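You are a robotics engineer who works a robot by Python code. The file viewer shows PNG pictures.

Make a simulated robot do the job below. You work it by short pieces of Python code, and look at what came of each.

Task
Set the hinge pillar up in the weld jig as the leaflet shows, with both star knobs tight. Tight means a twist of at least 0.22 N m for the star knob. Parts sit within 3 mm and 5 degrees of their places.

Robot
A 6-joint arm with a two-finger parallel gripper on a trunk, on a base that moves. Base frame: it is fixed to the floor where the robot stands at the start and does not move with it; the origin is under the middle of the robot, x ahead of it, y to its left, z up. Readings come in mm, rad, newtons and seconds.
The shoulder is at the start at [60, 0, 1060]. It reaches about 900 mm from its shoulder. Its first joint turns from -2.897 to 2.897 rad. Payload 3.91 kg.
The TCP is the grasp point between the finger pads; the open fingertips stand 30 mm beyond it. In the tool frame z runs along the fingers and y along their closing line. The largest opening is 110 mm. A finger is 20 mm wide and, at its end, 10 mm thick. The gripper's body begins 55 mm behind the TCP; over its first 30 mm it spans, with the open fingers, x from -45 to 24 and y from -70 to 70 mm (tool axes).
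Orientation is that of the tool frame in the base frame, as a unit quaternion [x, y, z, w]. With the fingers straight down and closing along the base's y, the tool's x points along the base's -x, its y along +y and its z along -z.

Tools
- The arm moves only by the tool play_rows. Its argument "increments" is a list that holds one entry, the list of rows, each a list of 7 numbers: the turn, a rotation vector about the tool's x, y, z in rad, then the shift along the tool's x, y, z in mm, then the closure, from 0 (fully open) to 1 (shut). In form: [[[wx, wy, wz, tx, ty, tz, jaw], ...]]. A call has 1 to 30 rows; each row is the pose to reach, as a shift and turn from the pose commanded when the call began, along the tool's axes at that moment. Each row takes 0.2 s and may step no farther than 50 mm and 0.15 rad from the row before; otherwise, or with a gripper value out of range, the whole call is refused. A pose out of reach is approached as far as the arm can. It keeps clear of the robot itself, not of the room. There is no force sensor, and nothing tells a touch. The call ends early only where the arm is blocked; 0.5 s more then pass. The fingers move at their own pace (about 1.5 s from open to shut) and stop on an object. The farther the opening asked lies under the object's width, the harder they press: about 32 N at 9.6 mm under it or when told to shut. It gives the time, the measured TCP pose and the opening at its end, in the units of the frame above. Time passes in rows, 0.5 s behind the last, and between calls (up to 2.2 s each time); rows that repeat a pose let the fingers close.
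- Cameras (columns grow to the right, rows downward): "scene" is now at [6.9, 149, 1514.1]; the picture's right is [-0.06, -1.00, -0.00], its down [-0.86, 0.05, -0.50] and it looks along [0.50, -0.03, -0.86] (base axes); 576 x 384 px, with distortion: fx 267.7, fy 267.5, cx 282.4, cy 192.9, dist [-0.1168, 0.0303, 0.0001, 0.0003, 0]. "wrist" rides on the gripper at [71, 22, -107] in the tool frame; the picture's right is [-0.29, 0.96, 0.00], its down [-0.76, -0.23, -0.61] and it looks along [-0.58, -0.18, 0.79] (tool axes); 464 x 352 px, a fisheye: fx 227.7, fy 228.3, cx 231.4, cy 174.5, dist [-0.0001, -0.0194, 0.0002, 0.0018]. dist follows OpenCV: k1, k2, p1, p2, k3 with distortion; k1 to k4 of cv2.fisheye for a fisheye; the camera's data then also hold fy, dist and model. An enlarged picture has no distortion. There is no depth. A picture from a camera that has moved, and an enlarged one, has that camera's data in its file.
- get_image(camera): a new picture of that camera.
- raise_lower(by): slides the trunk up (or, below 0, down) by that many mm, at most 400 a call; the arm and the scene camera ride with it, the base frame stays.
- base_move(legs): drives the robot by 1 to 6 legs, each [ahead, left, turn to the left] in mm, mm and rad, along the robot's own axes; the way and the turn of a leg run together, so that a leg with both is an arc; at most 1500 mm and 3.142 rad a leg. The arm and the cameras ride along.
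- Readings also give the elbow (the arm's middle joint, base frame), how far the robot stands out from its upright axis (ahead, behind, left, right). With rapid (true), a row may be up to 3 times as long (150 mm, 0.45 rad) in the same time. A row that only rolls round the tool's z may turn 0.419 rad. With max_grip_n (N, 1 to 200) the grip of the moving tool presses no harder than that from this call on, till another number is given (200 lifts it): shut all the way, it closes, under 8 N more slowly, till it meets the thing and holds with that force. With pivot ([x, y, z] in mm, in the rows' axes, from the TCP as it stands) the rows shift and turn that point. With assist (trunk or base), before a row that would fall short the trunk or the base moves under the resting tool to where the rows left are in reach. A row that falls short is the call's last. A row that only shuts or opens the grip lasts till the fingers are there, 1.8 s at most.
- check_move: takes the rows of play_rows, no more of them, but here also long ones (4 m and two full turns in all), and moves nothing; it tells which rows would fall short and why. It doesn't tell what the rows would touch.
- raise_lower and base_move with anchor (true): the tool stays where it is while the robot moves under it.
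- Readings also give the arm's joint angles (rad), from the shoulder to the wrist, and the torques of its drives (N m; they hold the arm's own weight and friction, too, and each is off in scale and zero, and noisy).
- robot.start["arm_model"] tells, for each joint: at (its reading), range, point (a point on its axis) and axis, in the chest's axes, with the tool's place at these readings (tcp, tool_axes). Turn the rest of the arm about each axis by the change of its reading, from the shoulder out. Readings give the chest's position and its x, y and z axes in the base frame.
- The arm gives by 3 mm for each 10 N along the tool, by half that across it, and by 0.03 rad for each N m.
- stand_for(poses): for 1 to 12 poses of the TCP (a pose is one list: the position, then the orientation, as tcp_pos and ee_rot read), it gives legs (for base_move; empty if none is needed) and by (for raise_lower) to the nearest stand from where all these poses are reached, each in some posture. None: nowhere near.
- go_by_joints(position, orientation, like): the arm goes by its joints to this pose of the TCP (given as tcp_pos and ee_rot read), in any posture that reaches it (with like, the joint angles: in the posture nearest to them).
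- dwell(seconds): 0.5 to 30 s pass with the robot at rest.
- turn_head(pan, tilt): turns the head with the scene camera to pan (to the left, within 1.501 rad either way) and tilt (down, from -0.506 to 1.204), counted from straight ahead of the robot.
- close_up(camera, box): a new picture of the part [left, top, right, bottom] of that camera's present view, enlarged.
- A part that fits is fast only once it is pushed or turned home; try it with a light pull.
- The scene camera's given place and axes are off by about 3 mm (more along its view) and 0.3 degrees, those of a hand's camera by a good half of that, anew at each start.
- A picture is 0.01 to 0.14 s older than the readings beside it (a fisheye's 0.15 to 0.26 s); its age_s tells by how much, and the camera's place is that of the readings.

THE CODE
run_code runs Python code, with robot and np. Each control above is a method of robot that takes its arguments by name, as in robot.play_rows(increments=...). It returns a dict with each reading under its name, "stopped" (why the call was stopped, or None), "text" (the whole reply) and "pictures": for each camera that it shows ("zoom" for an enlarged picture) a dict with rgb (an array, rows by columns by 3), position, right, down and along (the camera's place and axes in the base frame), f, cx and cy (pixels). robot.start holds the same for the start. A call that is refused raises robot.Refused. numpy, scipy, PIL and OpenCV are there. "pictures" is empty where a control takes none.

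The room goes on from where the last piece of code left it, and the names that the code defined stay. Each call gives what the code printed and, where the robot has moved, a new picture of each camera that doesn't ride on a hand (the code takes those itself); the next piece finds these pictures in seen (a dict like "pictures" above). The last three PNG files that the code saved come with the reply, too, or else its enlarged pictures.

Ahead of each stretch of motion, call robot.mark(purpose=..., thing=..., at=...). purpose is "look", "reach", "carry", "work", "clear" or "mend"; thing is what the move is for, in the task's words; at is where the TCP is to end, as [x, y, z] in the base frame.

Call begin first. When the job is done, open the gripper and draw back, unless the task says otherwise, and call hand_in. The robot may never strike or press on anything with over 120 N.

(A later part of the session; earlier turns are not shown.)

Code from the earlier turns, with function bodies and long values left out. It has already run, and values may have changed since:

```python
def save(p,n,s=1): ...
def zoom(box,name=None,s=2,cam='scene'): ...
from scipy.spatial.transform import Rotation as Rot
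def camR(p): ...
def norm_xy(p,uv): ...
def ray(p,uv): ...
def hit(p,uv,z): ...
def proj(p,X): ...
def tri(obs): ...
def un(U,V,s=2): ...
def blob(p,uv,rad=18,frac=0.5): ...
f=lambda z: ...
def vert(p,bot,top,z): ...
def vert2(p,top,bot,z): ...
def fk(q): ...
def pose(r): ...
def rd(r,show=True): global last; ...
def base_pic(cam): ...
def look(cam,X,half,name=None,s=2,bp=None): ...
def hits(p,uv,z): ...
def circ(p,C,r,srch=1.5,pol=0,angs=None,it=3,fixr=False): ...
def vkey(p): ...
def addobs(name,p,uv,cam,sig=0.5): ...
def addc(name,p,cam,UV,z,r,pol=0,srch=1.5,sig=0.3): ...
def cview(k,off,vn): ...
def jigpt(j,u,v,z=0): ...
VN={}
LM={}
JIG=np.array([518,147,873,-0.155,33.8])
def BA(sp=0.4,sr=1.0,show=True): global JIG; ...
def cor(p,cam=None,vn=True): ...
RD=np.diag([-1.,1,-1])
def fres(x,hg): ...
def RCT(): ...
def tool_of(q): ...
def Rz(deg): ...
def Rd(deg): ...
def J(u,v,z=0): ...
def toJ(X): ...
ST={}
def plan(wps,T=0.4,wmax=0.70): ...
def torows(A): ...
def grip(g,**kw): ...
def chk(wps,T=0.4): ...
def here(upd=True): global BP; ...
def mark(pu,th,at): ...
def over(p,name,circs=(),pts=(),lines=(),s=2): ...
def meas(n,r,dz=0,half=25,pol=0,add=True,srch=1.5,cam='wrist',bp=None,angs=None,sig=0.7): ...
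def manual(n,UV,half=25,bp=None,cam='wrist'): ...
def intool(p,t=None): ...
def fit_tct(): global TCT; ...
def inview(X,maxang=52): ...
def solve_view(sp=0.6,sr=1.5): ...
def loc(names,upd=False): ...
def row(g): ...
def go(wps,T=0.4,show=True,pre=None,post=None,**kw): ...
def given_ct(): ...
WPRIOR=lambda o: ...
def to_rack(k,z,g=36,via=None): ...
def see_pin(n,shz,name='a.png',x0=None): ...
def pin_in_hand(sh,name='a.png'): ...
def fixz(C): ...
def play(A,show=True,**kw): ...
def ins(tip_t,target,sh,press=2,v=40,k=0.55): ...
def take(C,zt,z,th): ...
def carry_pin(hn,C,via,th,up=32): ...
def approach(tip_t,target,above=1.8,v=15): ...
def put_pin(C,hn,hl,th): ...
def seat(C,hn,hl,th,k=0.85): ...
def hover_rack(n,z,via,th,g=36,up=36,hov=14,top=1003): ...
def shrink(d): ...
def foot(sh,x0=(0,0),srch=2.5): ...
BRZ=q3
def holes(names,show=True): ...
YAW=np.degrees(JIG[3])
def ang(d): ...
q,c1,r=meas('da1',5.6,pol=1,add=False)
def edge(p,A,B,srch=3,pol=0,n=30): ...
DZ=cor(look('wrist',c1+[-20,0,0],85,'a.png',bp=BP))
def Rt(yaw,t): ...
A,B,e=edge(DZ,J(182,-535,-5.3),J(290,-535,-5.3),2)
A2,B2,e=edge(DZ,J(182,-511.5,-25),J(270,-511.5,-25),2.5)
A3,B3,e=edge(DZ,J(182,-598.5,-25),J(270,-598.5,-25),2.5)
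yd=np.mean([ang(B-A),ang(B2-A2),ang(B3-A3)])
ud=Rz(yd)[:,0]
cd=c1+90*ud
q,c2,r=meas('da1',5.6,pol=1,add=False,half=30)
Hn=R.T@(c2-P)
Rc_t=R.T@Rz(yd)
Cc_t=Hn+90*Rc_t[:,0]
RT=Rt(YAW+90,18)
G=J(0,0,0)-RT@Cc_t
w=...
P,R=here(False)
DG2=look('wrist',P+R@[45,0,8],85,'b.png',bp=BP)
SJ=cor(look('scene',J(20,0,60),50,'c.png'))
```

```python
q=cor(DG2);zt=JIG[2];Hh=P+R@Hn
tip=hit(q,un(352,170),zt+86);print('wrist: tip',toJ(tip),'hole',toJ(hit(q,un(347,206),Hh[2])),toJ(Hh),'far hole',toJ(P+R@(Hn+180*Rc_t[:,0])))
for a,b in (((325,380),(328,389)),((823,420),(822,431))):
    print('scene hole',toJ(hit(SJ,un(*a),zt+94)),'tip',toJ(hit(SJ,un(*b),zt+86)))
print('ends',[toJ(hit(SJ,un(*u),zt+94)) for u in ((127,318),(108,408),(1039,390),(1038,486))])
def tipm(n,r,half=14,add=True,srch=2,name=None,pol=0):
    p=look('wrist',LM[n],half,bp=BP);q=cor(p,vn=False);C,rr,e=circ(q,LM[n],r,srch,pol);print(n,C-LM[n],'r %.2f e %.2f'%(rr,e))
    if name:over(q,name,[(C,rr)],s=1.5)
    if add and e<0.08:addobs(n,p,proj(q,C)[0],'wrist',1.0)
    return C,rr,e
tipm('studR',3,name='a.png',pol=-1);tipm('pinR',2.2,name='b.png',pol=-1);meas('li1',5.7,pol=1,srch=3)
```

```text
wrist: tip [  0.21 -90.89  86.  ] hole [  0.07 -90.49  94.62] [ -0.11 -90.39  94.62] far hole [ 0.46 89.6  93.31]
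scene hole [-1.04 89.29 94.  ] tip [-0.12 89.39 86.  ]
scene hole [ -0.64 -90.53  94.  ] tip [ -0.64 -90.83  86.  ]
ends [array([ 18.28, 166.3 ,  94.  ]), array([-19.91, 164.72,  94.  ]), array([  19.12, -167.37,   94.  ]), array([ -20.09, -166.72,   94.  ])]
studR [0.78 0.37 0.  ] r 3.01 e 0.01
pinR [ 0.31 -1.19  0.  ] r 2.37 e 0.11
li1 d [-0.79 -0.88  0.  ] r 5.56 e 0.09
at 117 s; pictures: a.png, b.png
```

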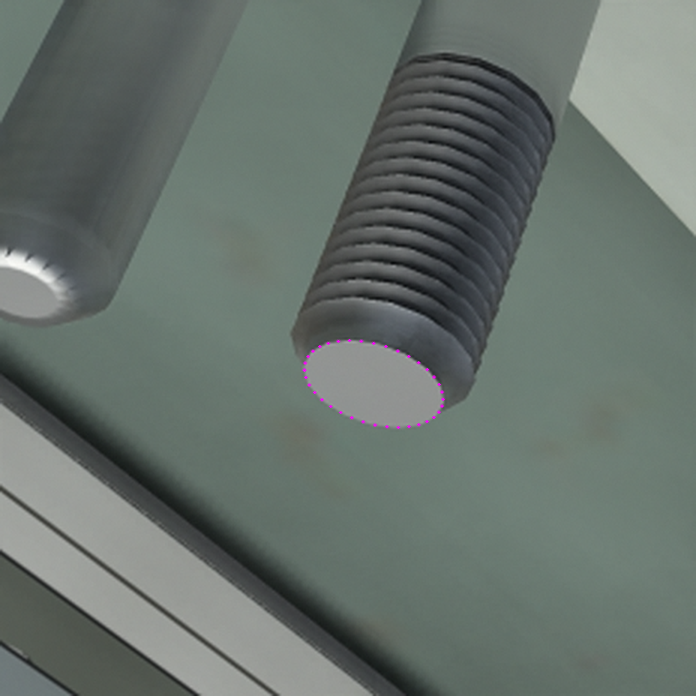

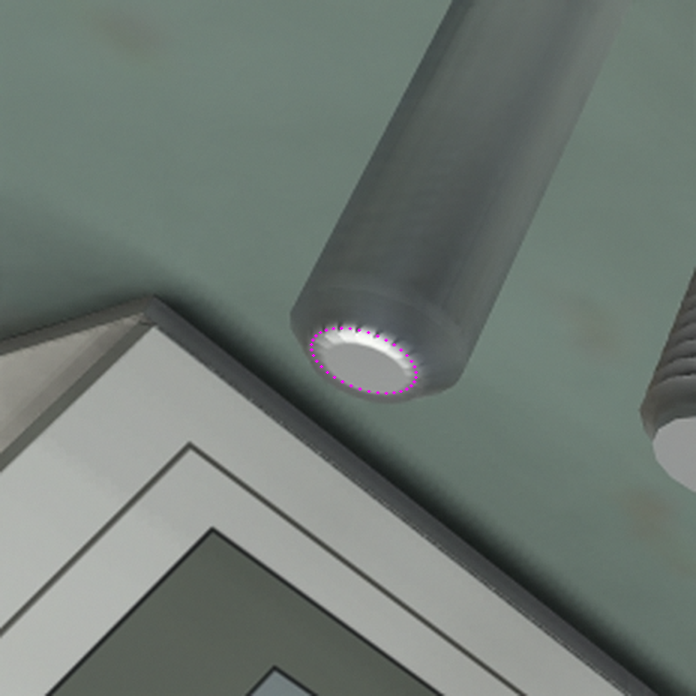

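```python
mark('carry','dark channel',G+[0,0,51.3])
go([dict(d=Rz(YAW)@np.array([0.3,-0.2,-14]),v=30),dict(d=[0,0,-30],v=45)],T=0.3)
P,R=here(False);print(toJ(P+R@Cc_t))
DG3=look('wrist',P+R@[45,0,8],85,'b.png',bp=BP)
SJ=cor(look('scene',J(20,0,60),50,'c.png'))
for a in (90,-90):
    print(toJ(circ(SJ,J(0,a,51.3),5.6,1.5,angs=np.arange(95,265,6),fixr=True)[0]))
```

```text
t 119.0 stop None tcp [519.9, 137.4, 945.3] [-0.641, 0.752, 0.1, 0.119] gap 39.7 
 q [-0.246, 0.628, 0.0, 2.047, 0.726, 0.442, -1.833] tau [1.48, -10.79, 0.04, -3.46, 0.11, -0.3, -0.48] chest [146.4, 0.2, 1141.7]
tool(cam) [520.3  137.06 945.96] J [ 0.43 -8.48 68.32] -read [ 0.4  -0.34  0.66] -cmd [-0.45 -1.54  1.94] rot-cmd [ 0.78  1.41 -0.06] rot-read [2.21 1.21 3.64]
[ 0.03 -1.3  53.14]
[ 0.38 89.56 51.3 ]
[  0.17 -90.46  51.3 ]
at 119 s; pictures: scene, b.png, c.png
```

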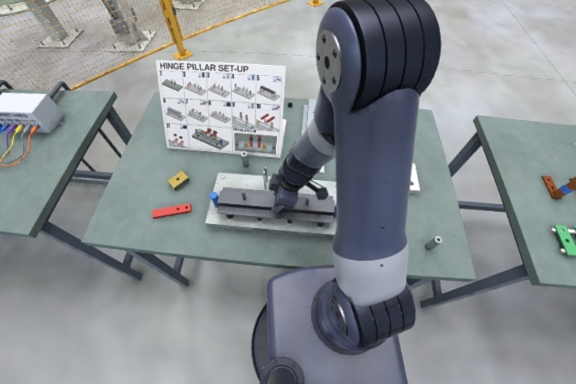

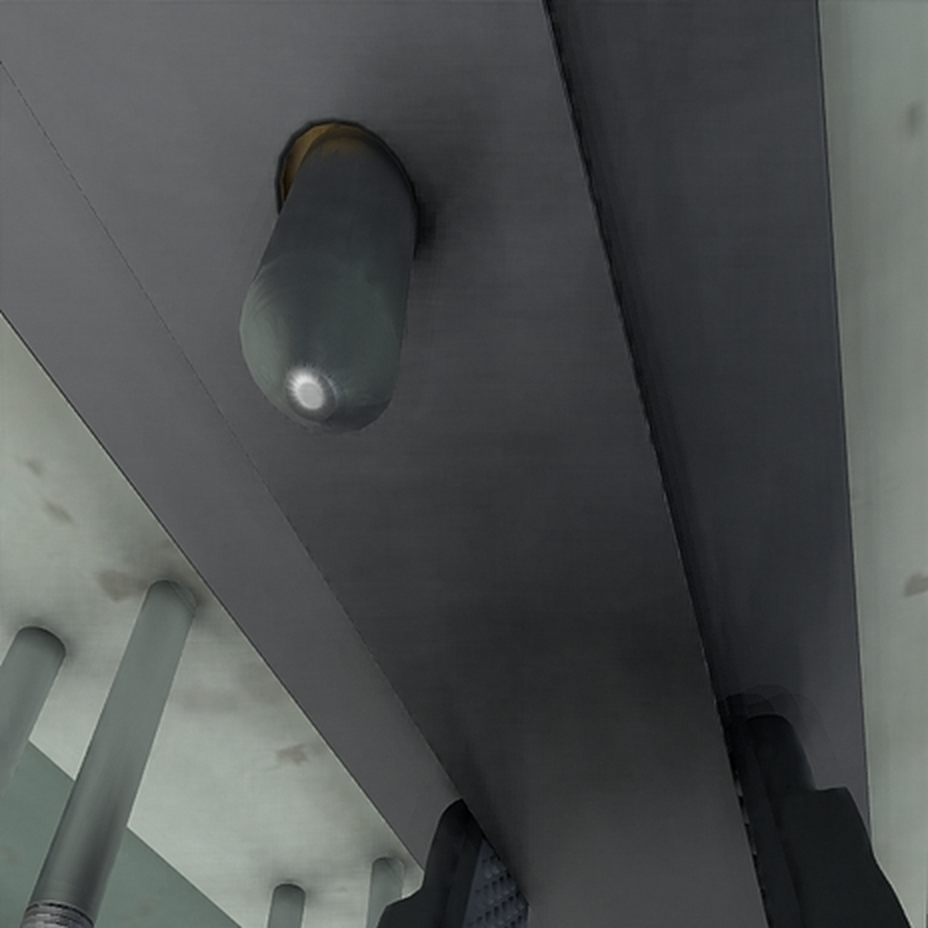

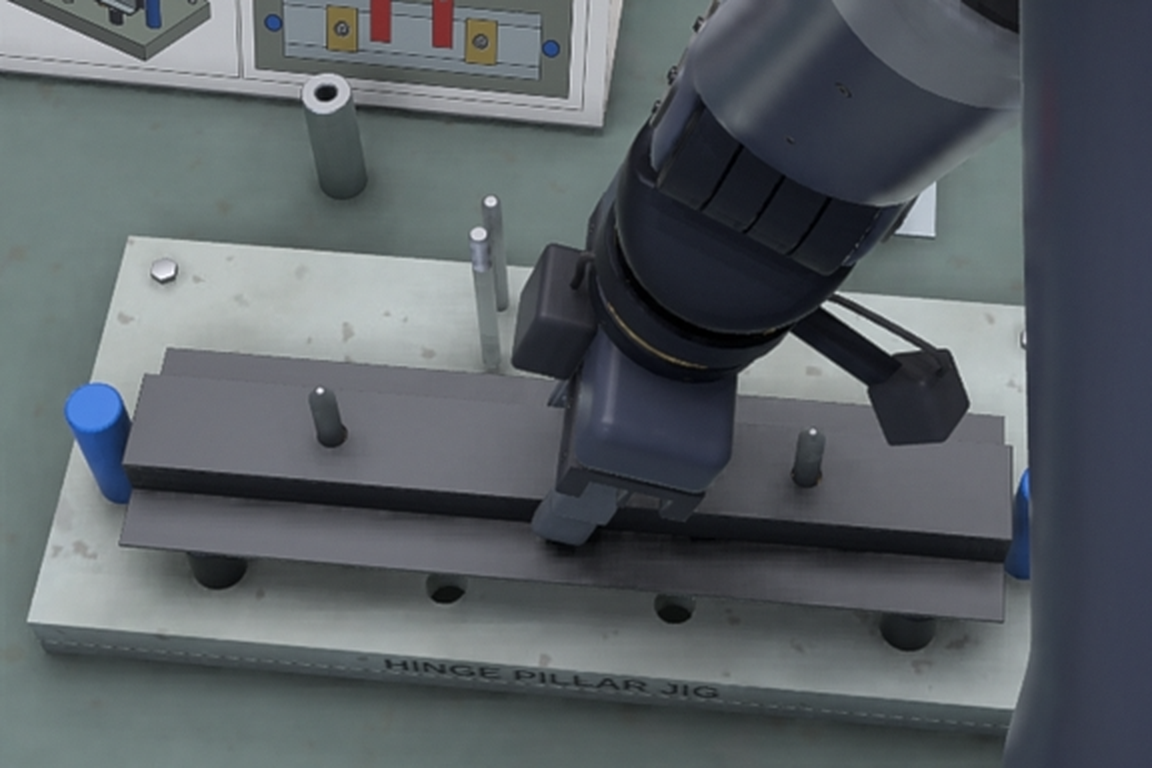

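```python
s=BA(sp=0.9,sr=1.2,show=False);fit_tct();YAW=np.degrees(JIG[3])
yl=ang(LM['li2']-LM['li1']);ul=Rz(yl)[:,0];cl=LM['li1']+90*ul;print(yl,cl,toJ(cl),LM['studR'],toJ(LM['studR']))
ST['bp']=np.array([0,-0.8,-1.8]);ST['bR']=Rot.from_rotvec([0.001,0.003,0]).as_matrix()
w=[dict(d=[0,0,72],v=130),dict(p=[cl[0]-25,cl[1]+2,1000],R=Rd(yl+3),g=72),dict(p=[cl[0],cl[1],965],R=Rd(yl),v=150),dict(p=[cl[0],cl[1],924],v=90)]
chk(w);mark('reach','light channel',[cl[0],cl[1],888])
go(w,pre=56)
P,R=here(False);save(BP,'a.png',2)
SJ=cor(look('scene',J(20,0,60),50,'c.png'))
```

```text
[  72.69   20.59 -106.25    0.77    9.91] [-0.7   0.28  0.52 -0.07  0.27  0.82 -0.45 -0.57  0.17 -0.    0.12  0.3   0.02 -0.67]
-9.240151963744818 [836.49  -8.56 882.11] [ 335.22 -103.27    4.47] [584.4   95.23 969.66] [ 70.08 -39.8   92.02]
20 every row is in reach
t 123.8 stop None tcp [836.6, -9.6, 924.3] [0.08, 0.997, 0.0, 0.0] gap 72.1 
 q [0.009, 1.232, 0.0, 0.747, -0.002, 1.161, 0.147] tau [0.66, -23.61, -0.19, -7.99, -0.08, -0.11, -0.19] chest [146.6, -0.7, 1142.2]
tool(cam) [837.58  -9.88 924.14] J [ 336.5 -104.4   46.5] -read [ 0.98 -0.28 -0.16] -cmd [ 1.09 -2.11 -1.66] rot-cmd [ 0.65  1.53 -0.53] rot-read [-0.35 -1.47 -1.66]
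at 124 s; pictures: scene, a.png, c.png
```

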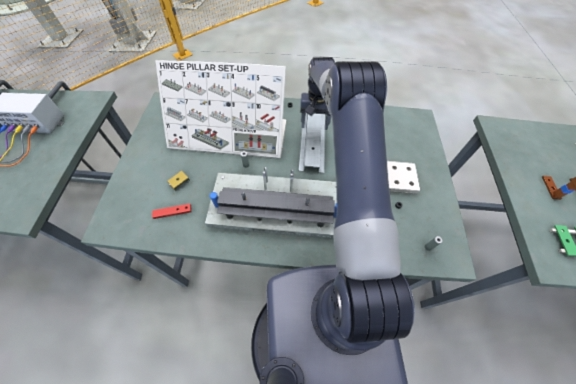

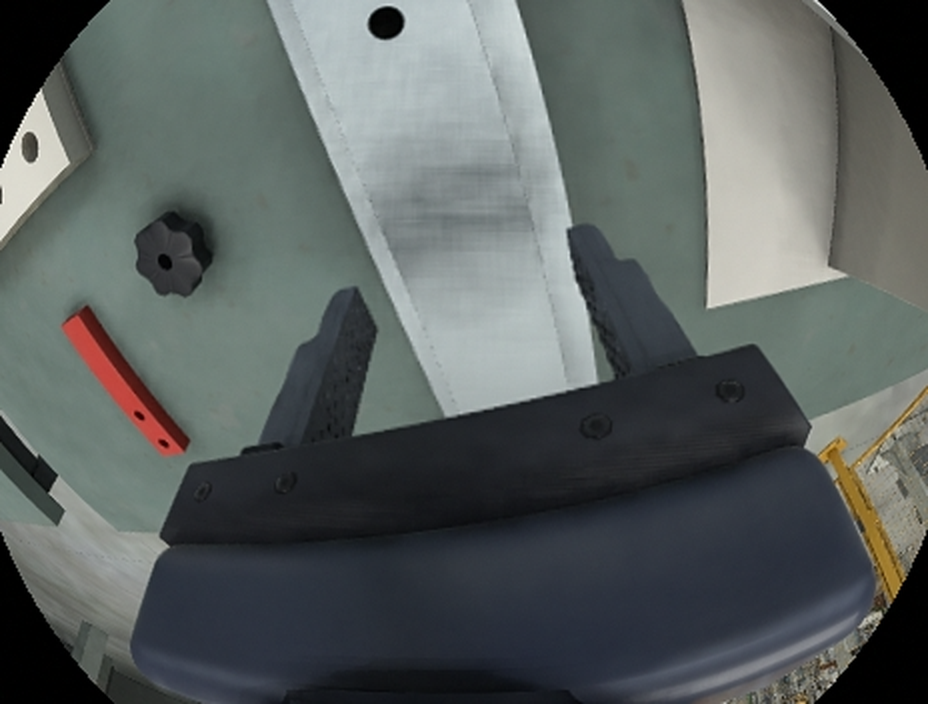

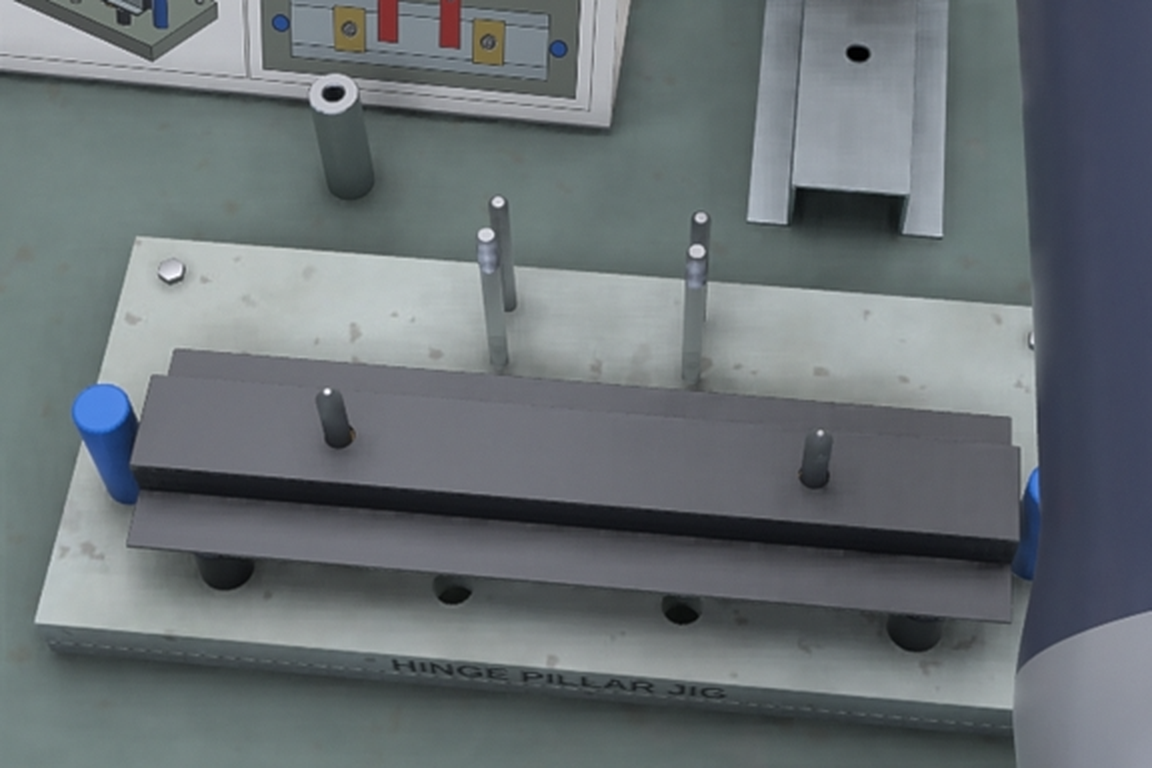

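```python
q,c1,r=meas('li1',5.6,pol=1,half=30);over(q,'b.png',[(c1,r)],s=1.5)
meas('kn2',4.36,pol=1,srch=2.5);meas('rR1',4.75,pol=1,srch=3);meas('rR2',4.75,pol=1,srch=3)
LZ_=cor(look('wrist',P+R@[45,0,40],85,'a.png',bp=BP))
ys=[]
for v,z in ((-103+44,-24.5),(-103-44,-24.5)):
    A,B,e=edge(LZ_,J(240,v,z),J(340,v,z),3);print(toJ(A),toJ(B),e,ang(B-A));ys.append(ang(B-A))
print(Rz(-yl)@(c1+90*ul-P))
```

```text
li1 d [1.6  0.15 0.  ] r 5.60 e 0.07
kn2 d [1.09 1.57 0.  ] r 4.33 e 0.01
rR1 d [0.24 2.93 0.  ] r 4.61 e 0.03
rR2 d [0.27 4.13 0.  ] r 4.59 e 0.04
[240.   -59.03 -24.5 ] [340.   -59.69 -24.5 ] 0.022973443300036867 -9.297677060954971
[ 240.   -145.45  -24.5 ] [ 340.   -146.13  -24.5 ] 0.017969494053555857 -9.308629400949663
[  0.27   1.53 -42.03]
at 124 s; pictures: b.png, a.png
```

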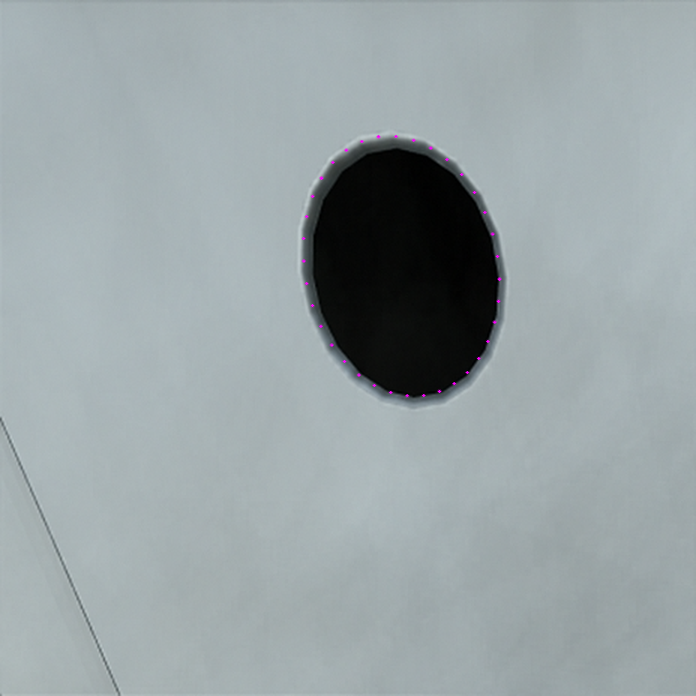

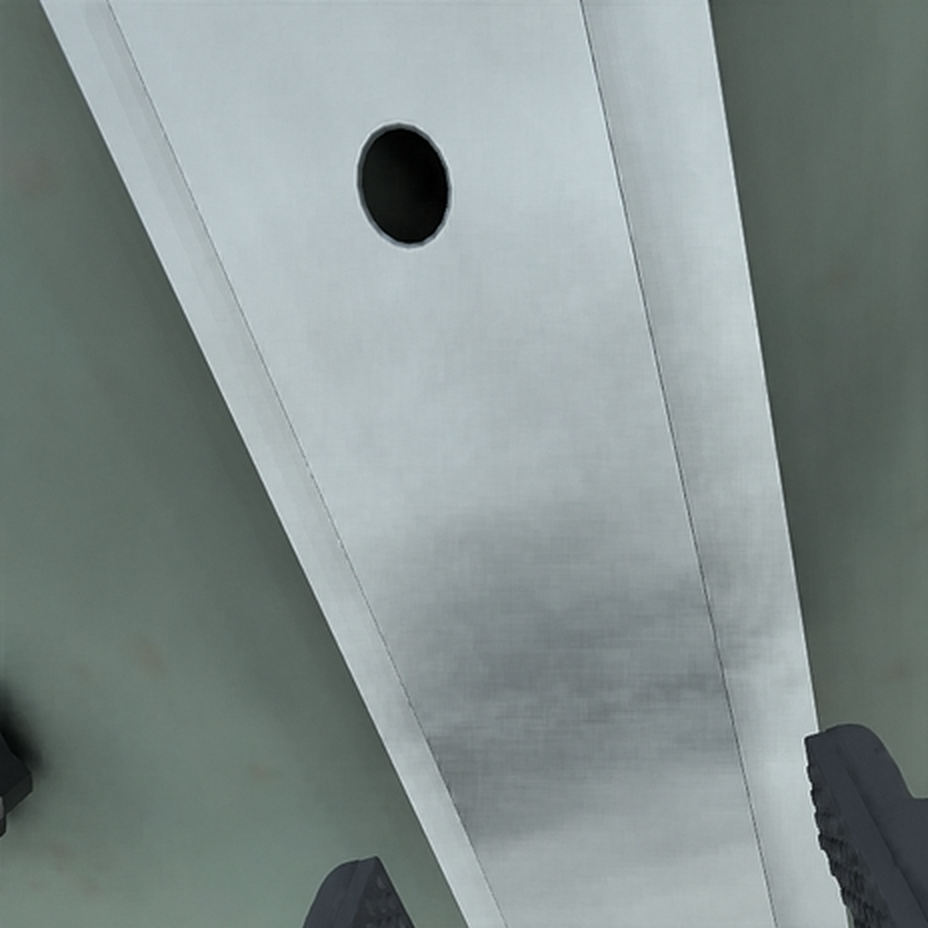

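```python
s=BA(sp=0.9,sr=1.2,show=False);print(VN[vkey(BP)],LM['li1'],LM['li2'],LM['rR1'],LM['rR2'],LM['kn2'])
P,R=tool_of(cor(BP));yl=-9.3;ul=Rz(yl)[:,0];cl=LM['li1']+90*ul;d=cl-P;print(P,d)
go([dict(d=[d[0]*.85,d[1]*.85,-10],v=60),dict(d=[0,0,889-P[2]+10],v=70)],T=0.3,post=0)
P,R=here(False)
k=vkey(BP);meas('kn2',4.36,pol=1,srch=2.5);meas('rR1',4.75,pol=1,srch=3);solve_view();P,R=tool_of(cor(BP));print(P)
LG=look('wrist',P+R@[45,0,8],85,'a.png',bp=BP)
q=cor(LG);c2,r,e=circ(q,LM['li1'],5.6,2,1);print(c2,r,e,R.T@(c2-P),Rot.from_matrix(R@Rd(yl).T).as_rotvec()*1e3)
```

```text
[-0.79  0.08  1.09 -0.51 -0.03  0.1 ] [748.22   5.83 881.43] [927.34 -23.3  879.99] [ 840.79 -255.    861.62] [ 868.61 -259.66  861.49] [ 775.42 -133.35  868.76]
[836.79  -9.86 925.25] [  0.25   1.15 -43.81]
t 126.2 stop None tcp [836.6, -8.1, 887.7] [0.08, 0.997, -0.001, -0.001] gap 51.8 
 q [0.007, 1.299, 0.0, 0.731, -0.002, 1.112, 0.15] tau [-0.2, -23.97, -0.1, -7.73, 0.15, 0.0, -0.13] chest [146.7, -0.9, 1142.2]
tool(cam) [836.19  -8.72 888.49] J [ 334.94 -103.41   10.88] -read [-0.41 -0.62  0.79] -cmd [-0.51 -1.93 -1.06] rot-cmd [-0.36  2.73  0.81] rot-read [ 0.47 -2.42 -0.32]
kn2 d [-0.69 -1.57  0.  ] r 4.41 e 0.01
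rR1 d [-0.13 -2.24  0.  ] r 4.66 e 0.04
view [ 0.7   0.45 -0.72  0.58 -0.6  -0.45] rms 0.34 2
[836.94  -8.23 887.8 ]
[748.05   6.15 881.43] 5.673760386117026 0.05367722593368285 [90.06 -0.05  6.27] [-0.78 -0.86  1.41]
at 126 s; pictures: scene, a.png
```

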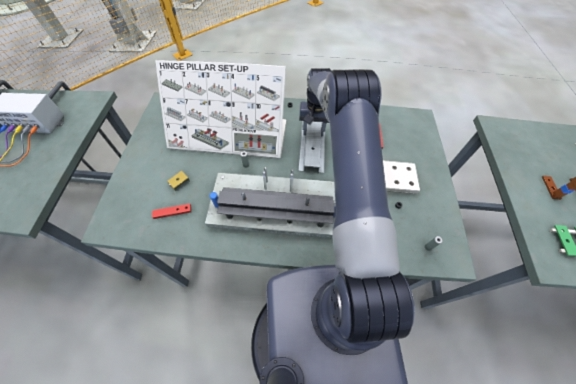

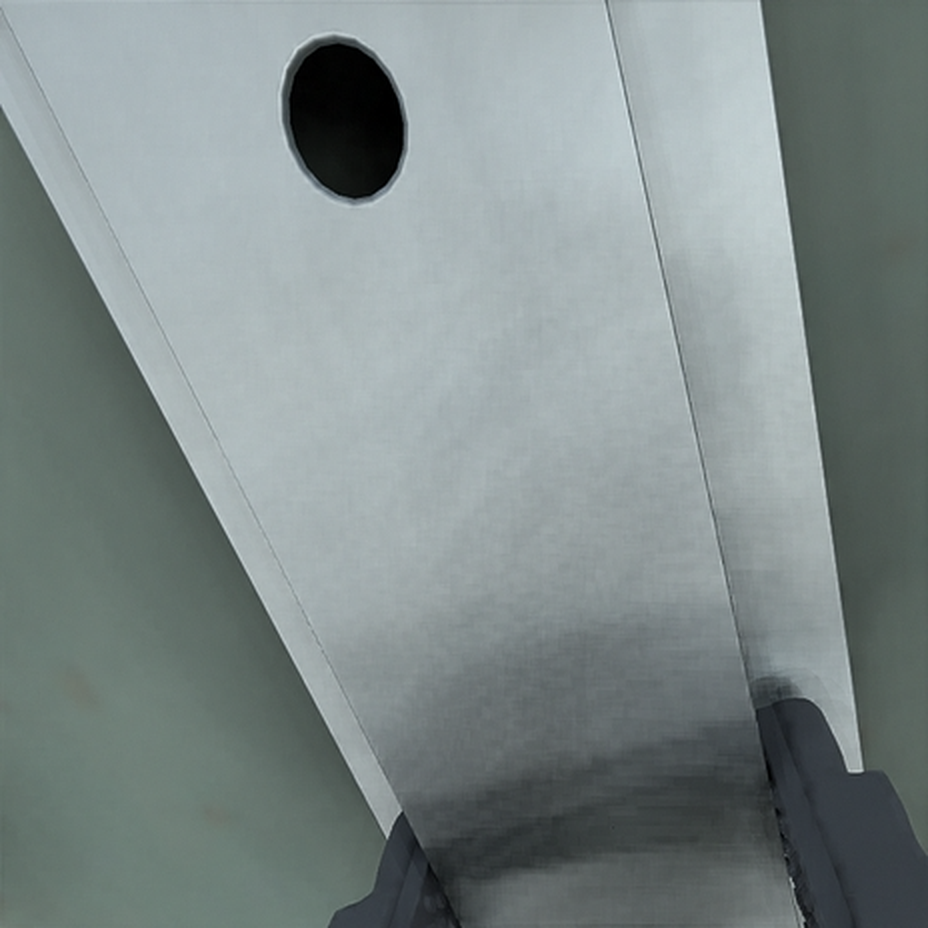

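```python
Hn=R.T@(c2-P);Rc_t=R.T@Rz(yl+0.08);Cc_t=Hn+90*Rc_t[:,0];print(Cc_t)
RT=Rd(YAW+90);G=J(0,0,0)-RT@Cc_t
ST['bp']=np.array([0,-0.9,-1.3]);ST['bR']=Rot.from_rotvec([0.000,0.003,0]).as_matrix()
w=[dict(d=[0,0,30],v=80),dict(p=J(300,-112,146),v=200),dict(p=J(175,-115,150),R=Rd(yl+6),v=210),dict(p=G+Rz(YAW)@[6,-6,138],R=RT,v=210),dict(p=G+[0,0,118],v=100),dict(p=G+[0,0,95],v=60)]
chk(w)
mark('carry','light channel',G+[0,0,62.5])
go(w,T=0.5)
P,R=here(False)
LG2=look('wrist',P+R@[45,0,8],85,'b.png',bp=BP)
SJ=cor(look('scene',J(20,0,60),50,'c.png'))
```

```text
[ 0.06 -0.05  6.36]
24 every row is in reach
t 131.3 stop None tcp [521.9, 146.0, 979.2] [-0.651, 0.759, 0.0, -0.001] gap 51.8 
 q [-0.44, 0.55, 0.0, 1.929, -0.002, 0.661, -0.983] tau [0.89, -14.91, 0.04, -6.49, -0.19, -0.05, -0.17] chest [145.3, 1.4, 1141.3]
tool(cam) [521.1  147.03 979.23] J [ -0.49   1.59 101.62] -read [-0.8   1.03  0.03] -cmd [-0.2   0.68 -1.04] rot-cmd [-0.7   4.64  2.56] rot-read [ 0.61  0.12 -0.16]
at 131 s; pictures: scene, b.png, c.png
```

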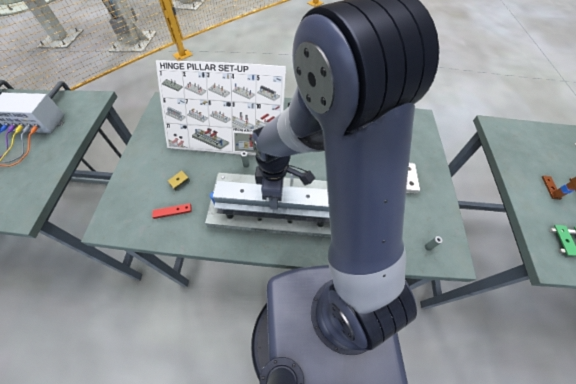

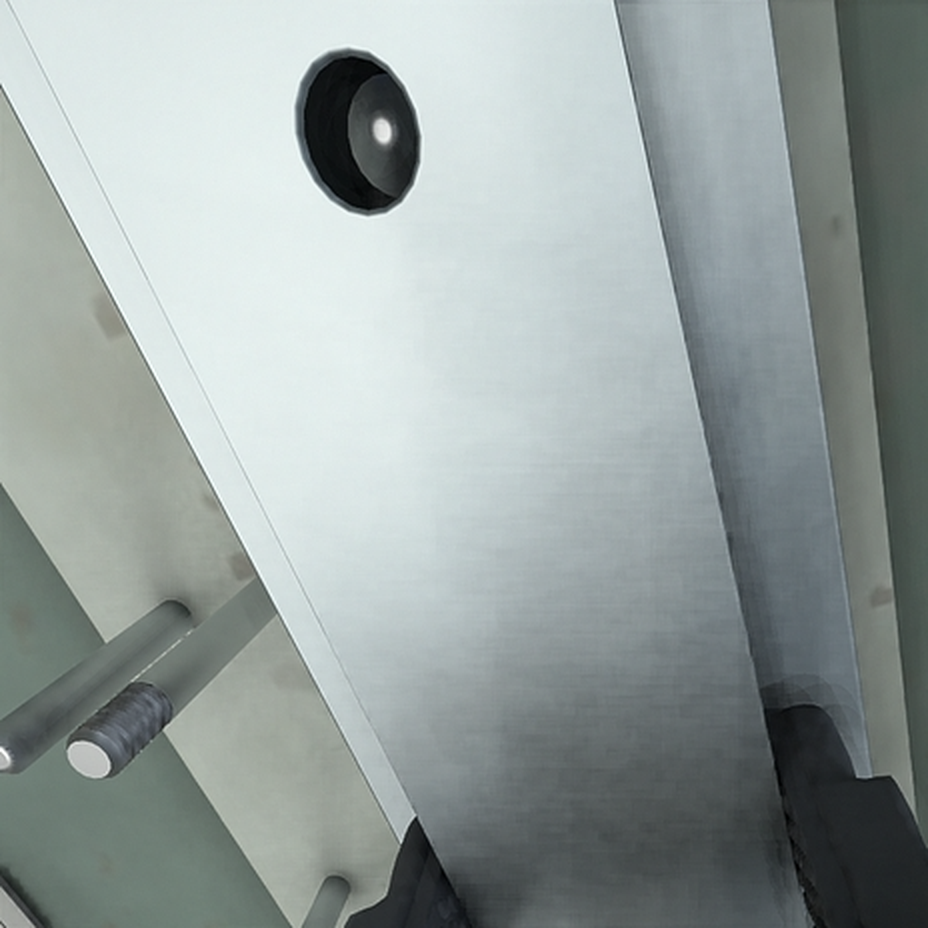

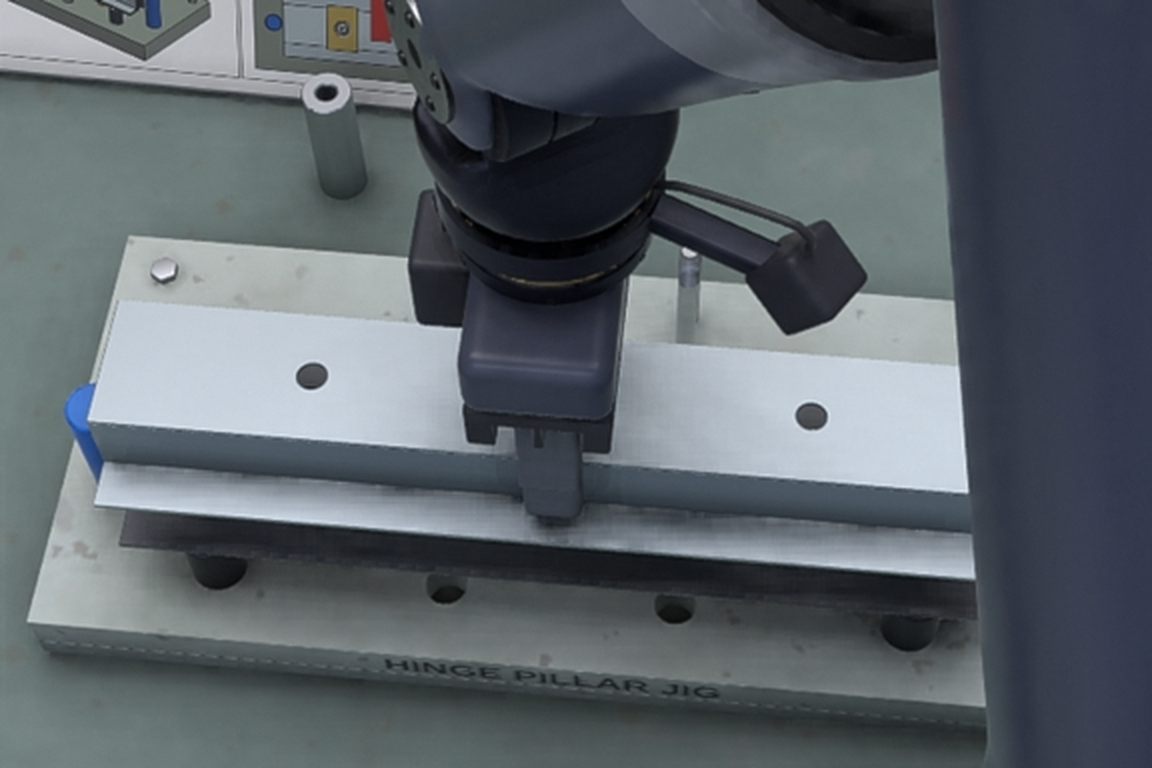

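```python
q=cor(LG2);zt=JIG[2];Hh=P+R@Hn
hc=circ(q,Hh,5.65,2,1)[0]
tip=hit(q,un(382,130),zt+86);print('wrist: tip',toJ(tip),'hole',toJ(hc),toJ(Hh),'far hole',toJ(P+R@(Hn+180*Rc_t[:,0])))
ref=circ(SJ,LM['sp1'],5.2,2,1)[0]-LM['sp1'];print('scene ref',ref)
for a in ((312,376),(811,416)):
    print('scene hole',toJ(circ(SJ,hit(SJ,un(*a),zt+95.2),5.65,1.5,1)[0]))
tipm('studR',3,pol=-1)
```

```text
wrist: tip [ -1.04 -89.36  86.  ] hole [ -0.21 -88.29  95.43] [ -0.22 -88.47  95.43] far hole [-0.69 91.53 95.09]
scene ref [-0.25  0.02  0.  ]
scene hole [ 0.17 91.55 95.2 ]
scene hole [  0.52 -88.6   95.2 ]
studR [-1.37  0.72  0.  ] r 2.94 e 0.01
at 131 s; pictures: 434_zoom.png
```

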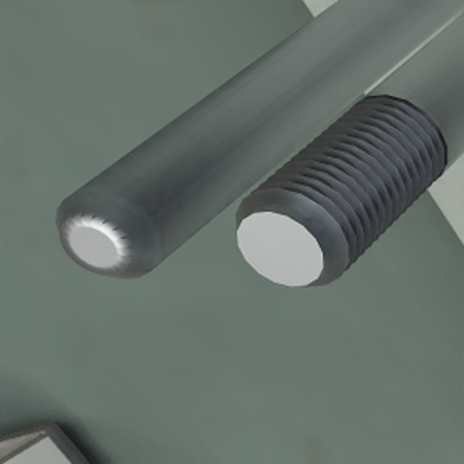

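```python
mark('carry','light channel',G+[0,0,62.3])
go([dict(d=Rz(YAW)@np.array([-0.5,-1.0,-10]),v=25),dict(d=[0,0,-24.6],v=40)],T=0.3)
P,R=here(False);tipm('studR',3,pol=-1);tipm('pinR',1.9,pol=-1,srch=1.5,add=False);solve_view();P,R=tool_of(cor(BP));print(toJ(P+R@Cc_t))
LG3=look('wrist',P+R@[45,0,8],85,'b.png',bp=BP)
SJ=cor(look('scene',J(20,0,60),50,'c.png'))
```

```text
t 132.9 stop None tcp [520.4, 144.9, 946.7] [-0.651, 0.759, 0.0, 0.0] gap 51.8 
 q [-0.435, 0.637, 0.0, 1.941, -0.002, 0.562, -0.986] tau [1.01, -11.73, -0.12, -5.09, -0.38, -0.41, 0.01] chest [144.8, 1.2, 1141.5]
tool(cam) [520.29 145.6  947.32] J [-1.07  0.05 69.72] -read [-0.11  0.7   0.62] -cmd [-0.36  0.16  1.65] rot-cmd [0.57 1.32 0.51] rot-read [ 0.58 -1.68 -2.21]
studR [-0.86  0.61  0.  ] r 2.96 e 0.01
pinR [-0.77  0.39  0.  ] r 2.32 e 0.13
view [ 0.41 -0.63  0.33 -0.26 -0.4  -0.38] rms 0.07 1
[-0.43 -0.59 63.67]
at 133 s; pictures: scene, b.png, c.png
```

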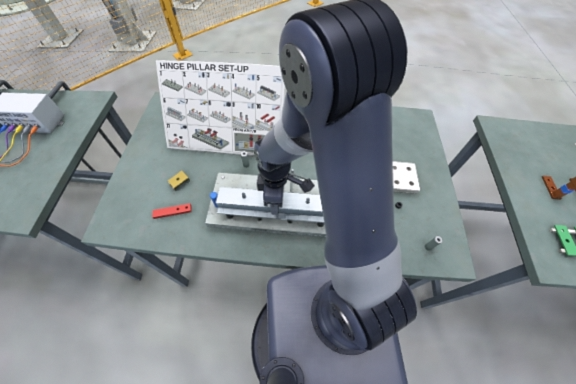

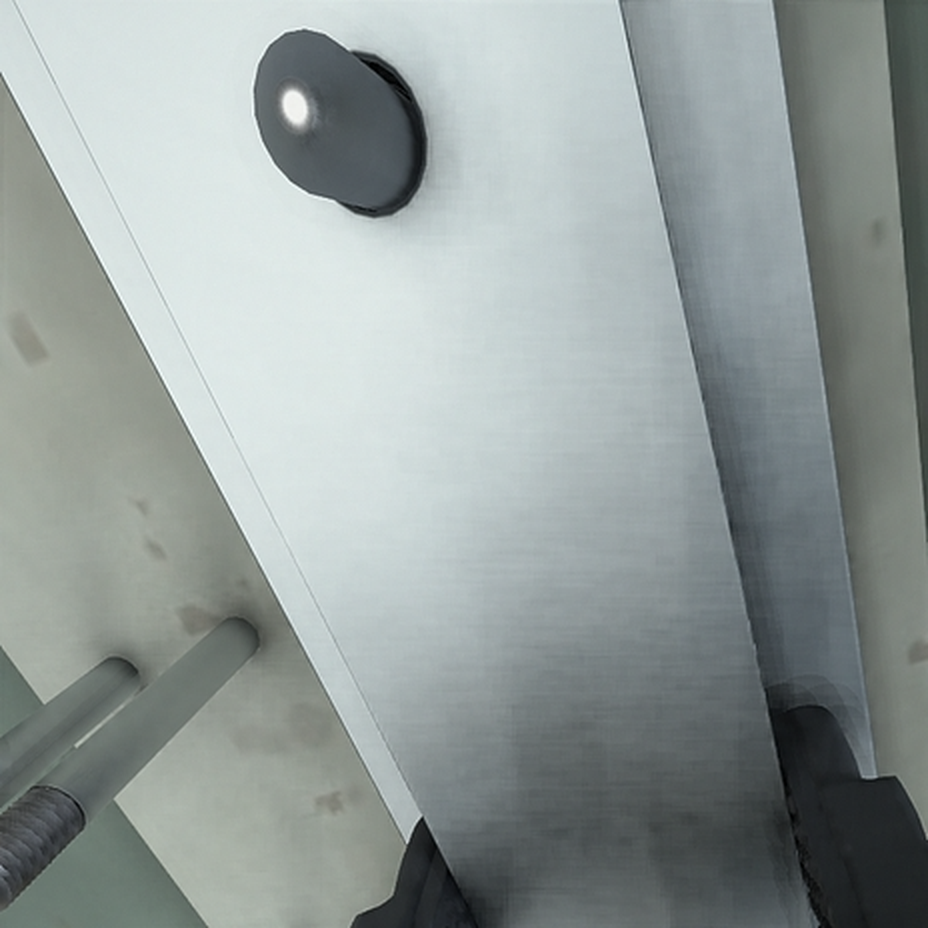

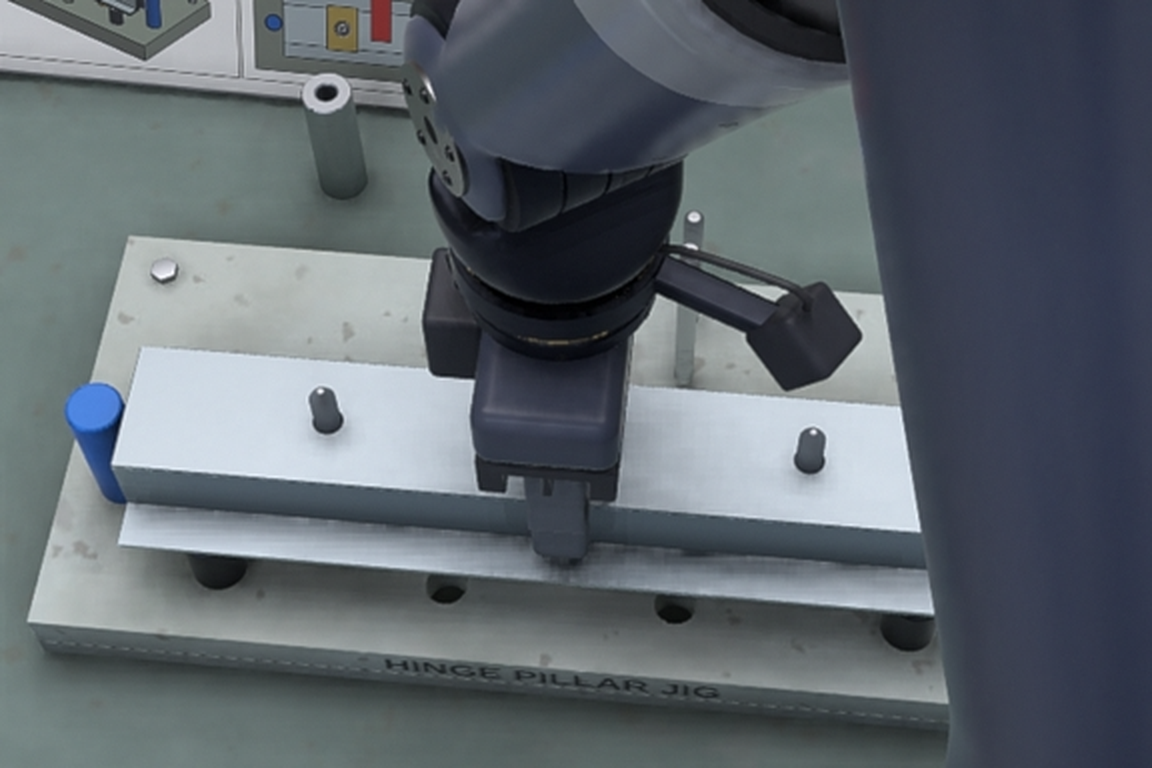

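```python
zb=LM['brL'][2];cs=[hit(BRZ,un(*u),zb) for u in ((499,232),(749,358),(100,634))];print(cs,np.linalg.norm(cs[1]-cs[0]),np.linalg.norm(cs[2]-cs[0]),ang(cs[2]-cs[0]),ang(cs[1]-cs[0]))
yb=ang(cs[2]-cs[0])+90;b=LM['brL'];print(yb,b)
ST['bp']=np.array([0,0,-1.3]);ST['bR']=Rot.from_rotvec([0.000,0.003,0.001]).as_matrix()
w=[dict(d=[0,0,70],v=130),dict(p=J(40,200,138),R=Rd(yb+14),g=76),dict(p=[b[0]-4,b[1]-10,970],R=Rd(yb),g=78),dict(p=[b[0],b[1],940],v=150),dict(p=[b[0],b[1],906],v=90)]
chk(w);mark('reach','brass bracket',[b[0],b[1],884.5])
go(w,pre=68)
P,R=here(False)
BZ=cor(look('wrist',b,70,'a.png',bp=BP))
q,cb,r=meas('brL',5.74,pol=1,srch=3,add=False);print(R.T@(cb-P))
SJ=cor(look('scene',J(20,0,60),50,'c.png'))
```

```text
[array([624.95, 475.72, 868.67]), array([654.43, 502.23, 868.67]), array([663.78, 432.29, 868.67])] 39.64863856115932 58.2594291070897 -48.20181589514921 41.95389026102991
41.79818410485079 [658.21 466.53 868.67]
17 every row is in reach
t 137.0 stop None tcp [657.9, 466.1, 904.0] [-0.356, 0.935, -0.001, -0.001] gap 77.8 
 q [-0.805, 1.326, 0.0, 0.607, 0.002, 1.208, 0.072] tau [1.03, -24.82, 0.09, -7.71, -0.09, -0.14, -0.21] chest [147.0, 0.8, 1142.1]
tool(cam) [659.3  465.82 904.83] J [ 86.6  337.95  27.23] -read [ 1.4  -0.28  0.83] -cmd [ 1.09 -0.71 -2.47] rot-cmd [ 0.27  3.06 -2.67] rot-read [ 2.85 -1.1  -1.75]
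brL d [ 1.5  -0.13  0.  ] r 5.72 e 0.08
[-0.69  0.15 36.17]
at 137 s; pictures: scene, a.png, c.png
```

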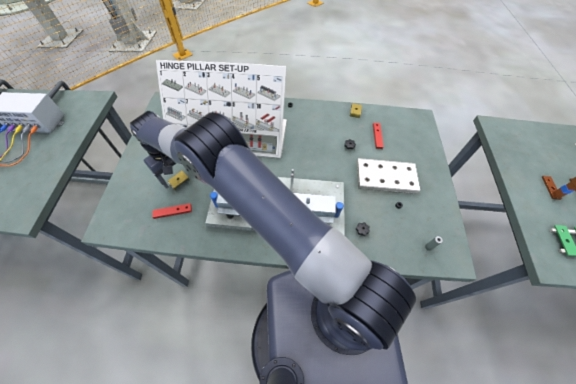

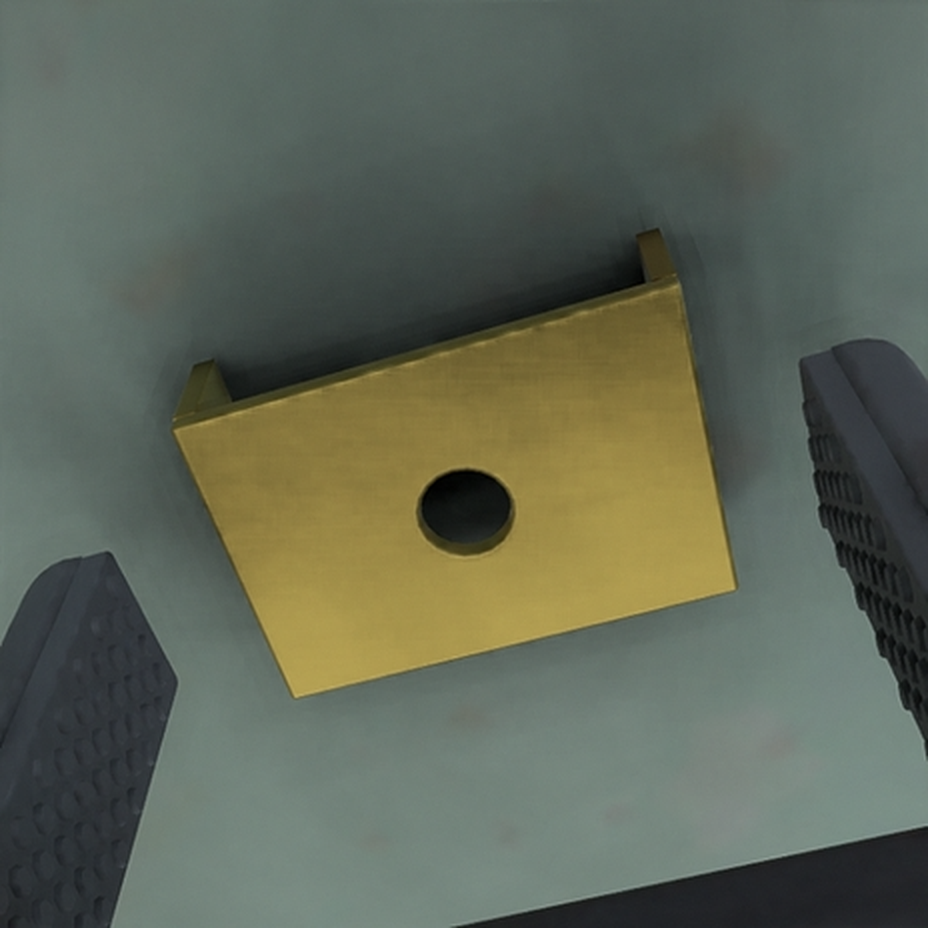

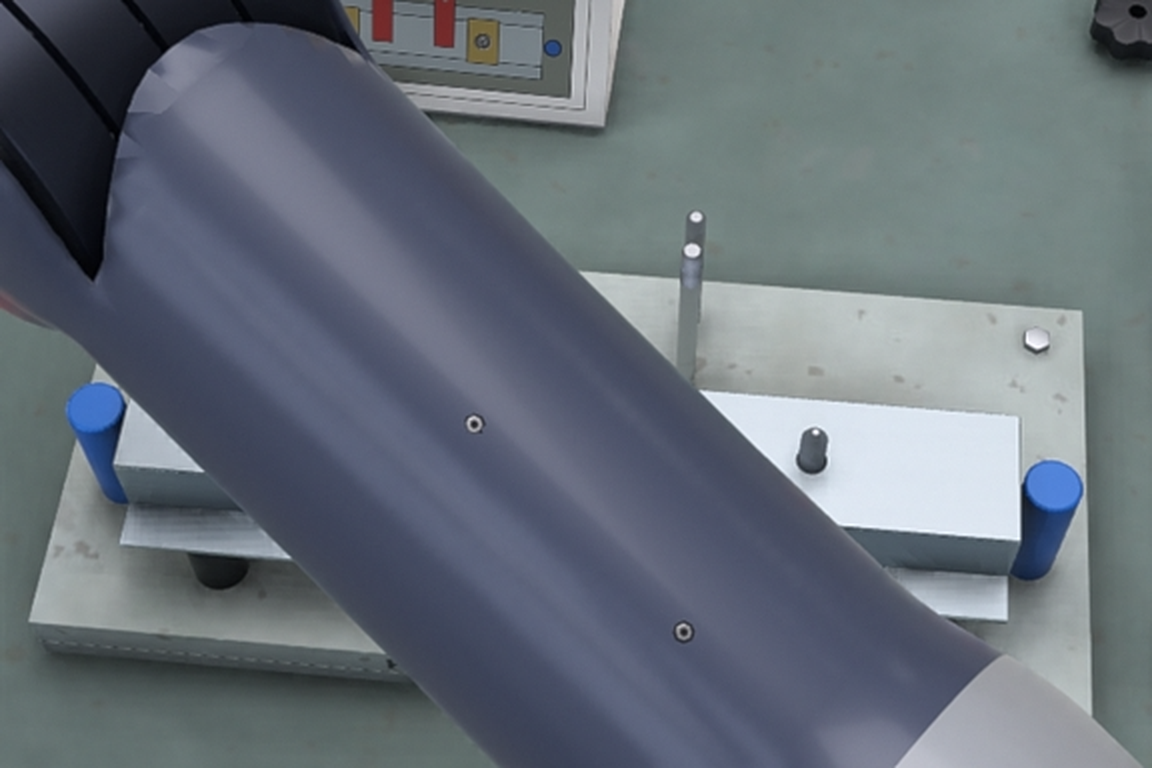

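```python
cs=[hit(BZ,un(*u),zb) for u in ((174,431),(680,282),(737,588),(295,697))];print([R.T@(x-P) for x in cs],ang(cs[1]-cs[0]),ang(cs[2]-cs[3]),ang(R[:,1]))
d=cb-P
go([dict(d=[d[0]*.85,d[1]*.85,-5],v=50),dict(d=[0,0,884.8-P[2]+5],v=60)],T=0.3,post=0)
P,R=here(False);assert 56<last['finger_gap']<61
def hole_in_hand(x0,r=5.74,name=None,half=40):
    P,R=tool_of(cor(BP));q=intool(look('wrist',P+R@np.array(x0),half,bp=BP))
    C,rr,e=circ(q,x0,r,2.0,0);C,rr,e=circ(q,C,rr,0.6,0);print('hole',C,'r %.2f e %.2f'%(rr,e))
    if name:over(q,name,[(C,rr)],s=1.8)
    return C,q
Hb,q=hole_in_hand([0,0,16],name='a.png')
RT=Rd(YAW+90);G=J(0,90,0)-RT@Hb
ST['bp']=np.array([0,-0.6,-1.1]);ST['bR']=Rot.from_rotvec([0.000,0.0035,0.0015]).as_matrix()
w=[dict(d=[0,0,25],v=90),dict(p=J(65,285,135),R=Rd(yb+12)),dict(p=G+Rz(YAW)@[2,12,128],R=RT),dict(p=G+[0,0,112],v=90),dict(p=G+[0,0,92],v=50)]
mark('carry','brass bracket',G+[0,0,66])
go(w)
P,R=here(False)
Hb2,q=hole_in_hand(Hb,name='b.png',half=70)
SJ=cor(look('scene',J(0,90,80),22,'c.png'))
```

```text
[array([ 19.1 , -28.71,  36.16]), array([19.24, 29.83, 36.17]), array([-20.2 ,  29.4 ,  36.18]), array([-19.99, -28.86,  36.16])] 131.72383919042167 131.38381531359985 131.5881651755375
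t 139.1 stop None tcp [658.1, 466.6, 885.3] [-0.355, 0.935, -0.001, -0.003] gap 58.9 
 q [-0.806, 1.365, 0.0, 0.592, 0.0, 1.189, 0.073] tau [0.79, -23.93, -0.09, -7.65, -0.05, 0.05, -0.21] chest [147.0, 0.8, 1142.1]
tool(cam) [658.98 467.62 885.54] J [ 86.   339.68   7.93] -read [0.88 1.02 0.24] -cmd [ 0.42  0.6  -1.73] rot-cmd [-0.75  6.96 -2.46] rot-read [ 3.25 -0.94  0.32]
hole [ 0.44  0.13 16.  ] r 5.68 e 0.06
t 142.2 stop None tcp [534.3, 234.7, 985.0] [-0.65, 0.76, -0.002, -0.001] gap 58.9 
 q [-0.625, 0.635, 0.0, 1.735, -0.005, 0.773, -0.791] tau [1.22, -14.7, -0.2, -6.28, -0.05, -0.13, -0.23] chest [146.4, 1.2, 1141.5]
tool(cam) [535.13 234.75 984.72] J [ -0.23  90.42 107.12] -read [ 0.83  0.05 -0.28] -cmd [-0.36 -0.56 -1.98] rot-cmd [-3.67  2.27  2.2 ] rot-read [ 0.67 -0.15  0.8 ]
hole [ 1.59  0.39 16.  ] r 4.99 e 0.12
at 142 s; pictures: scene, a.png, b.png, c.png
```

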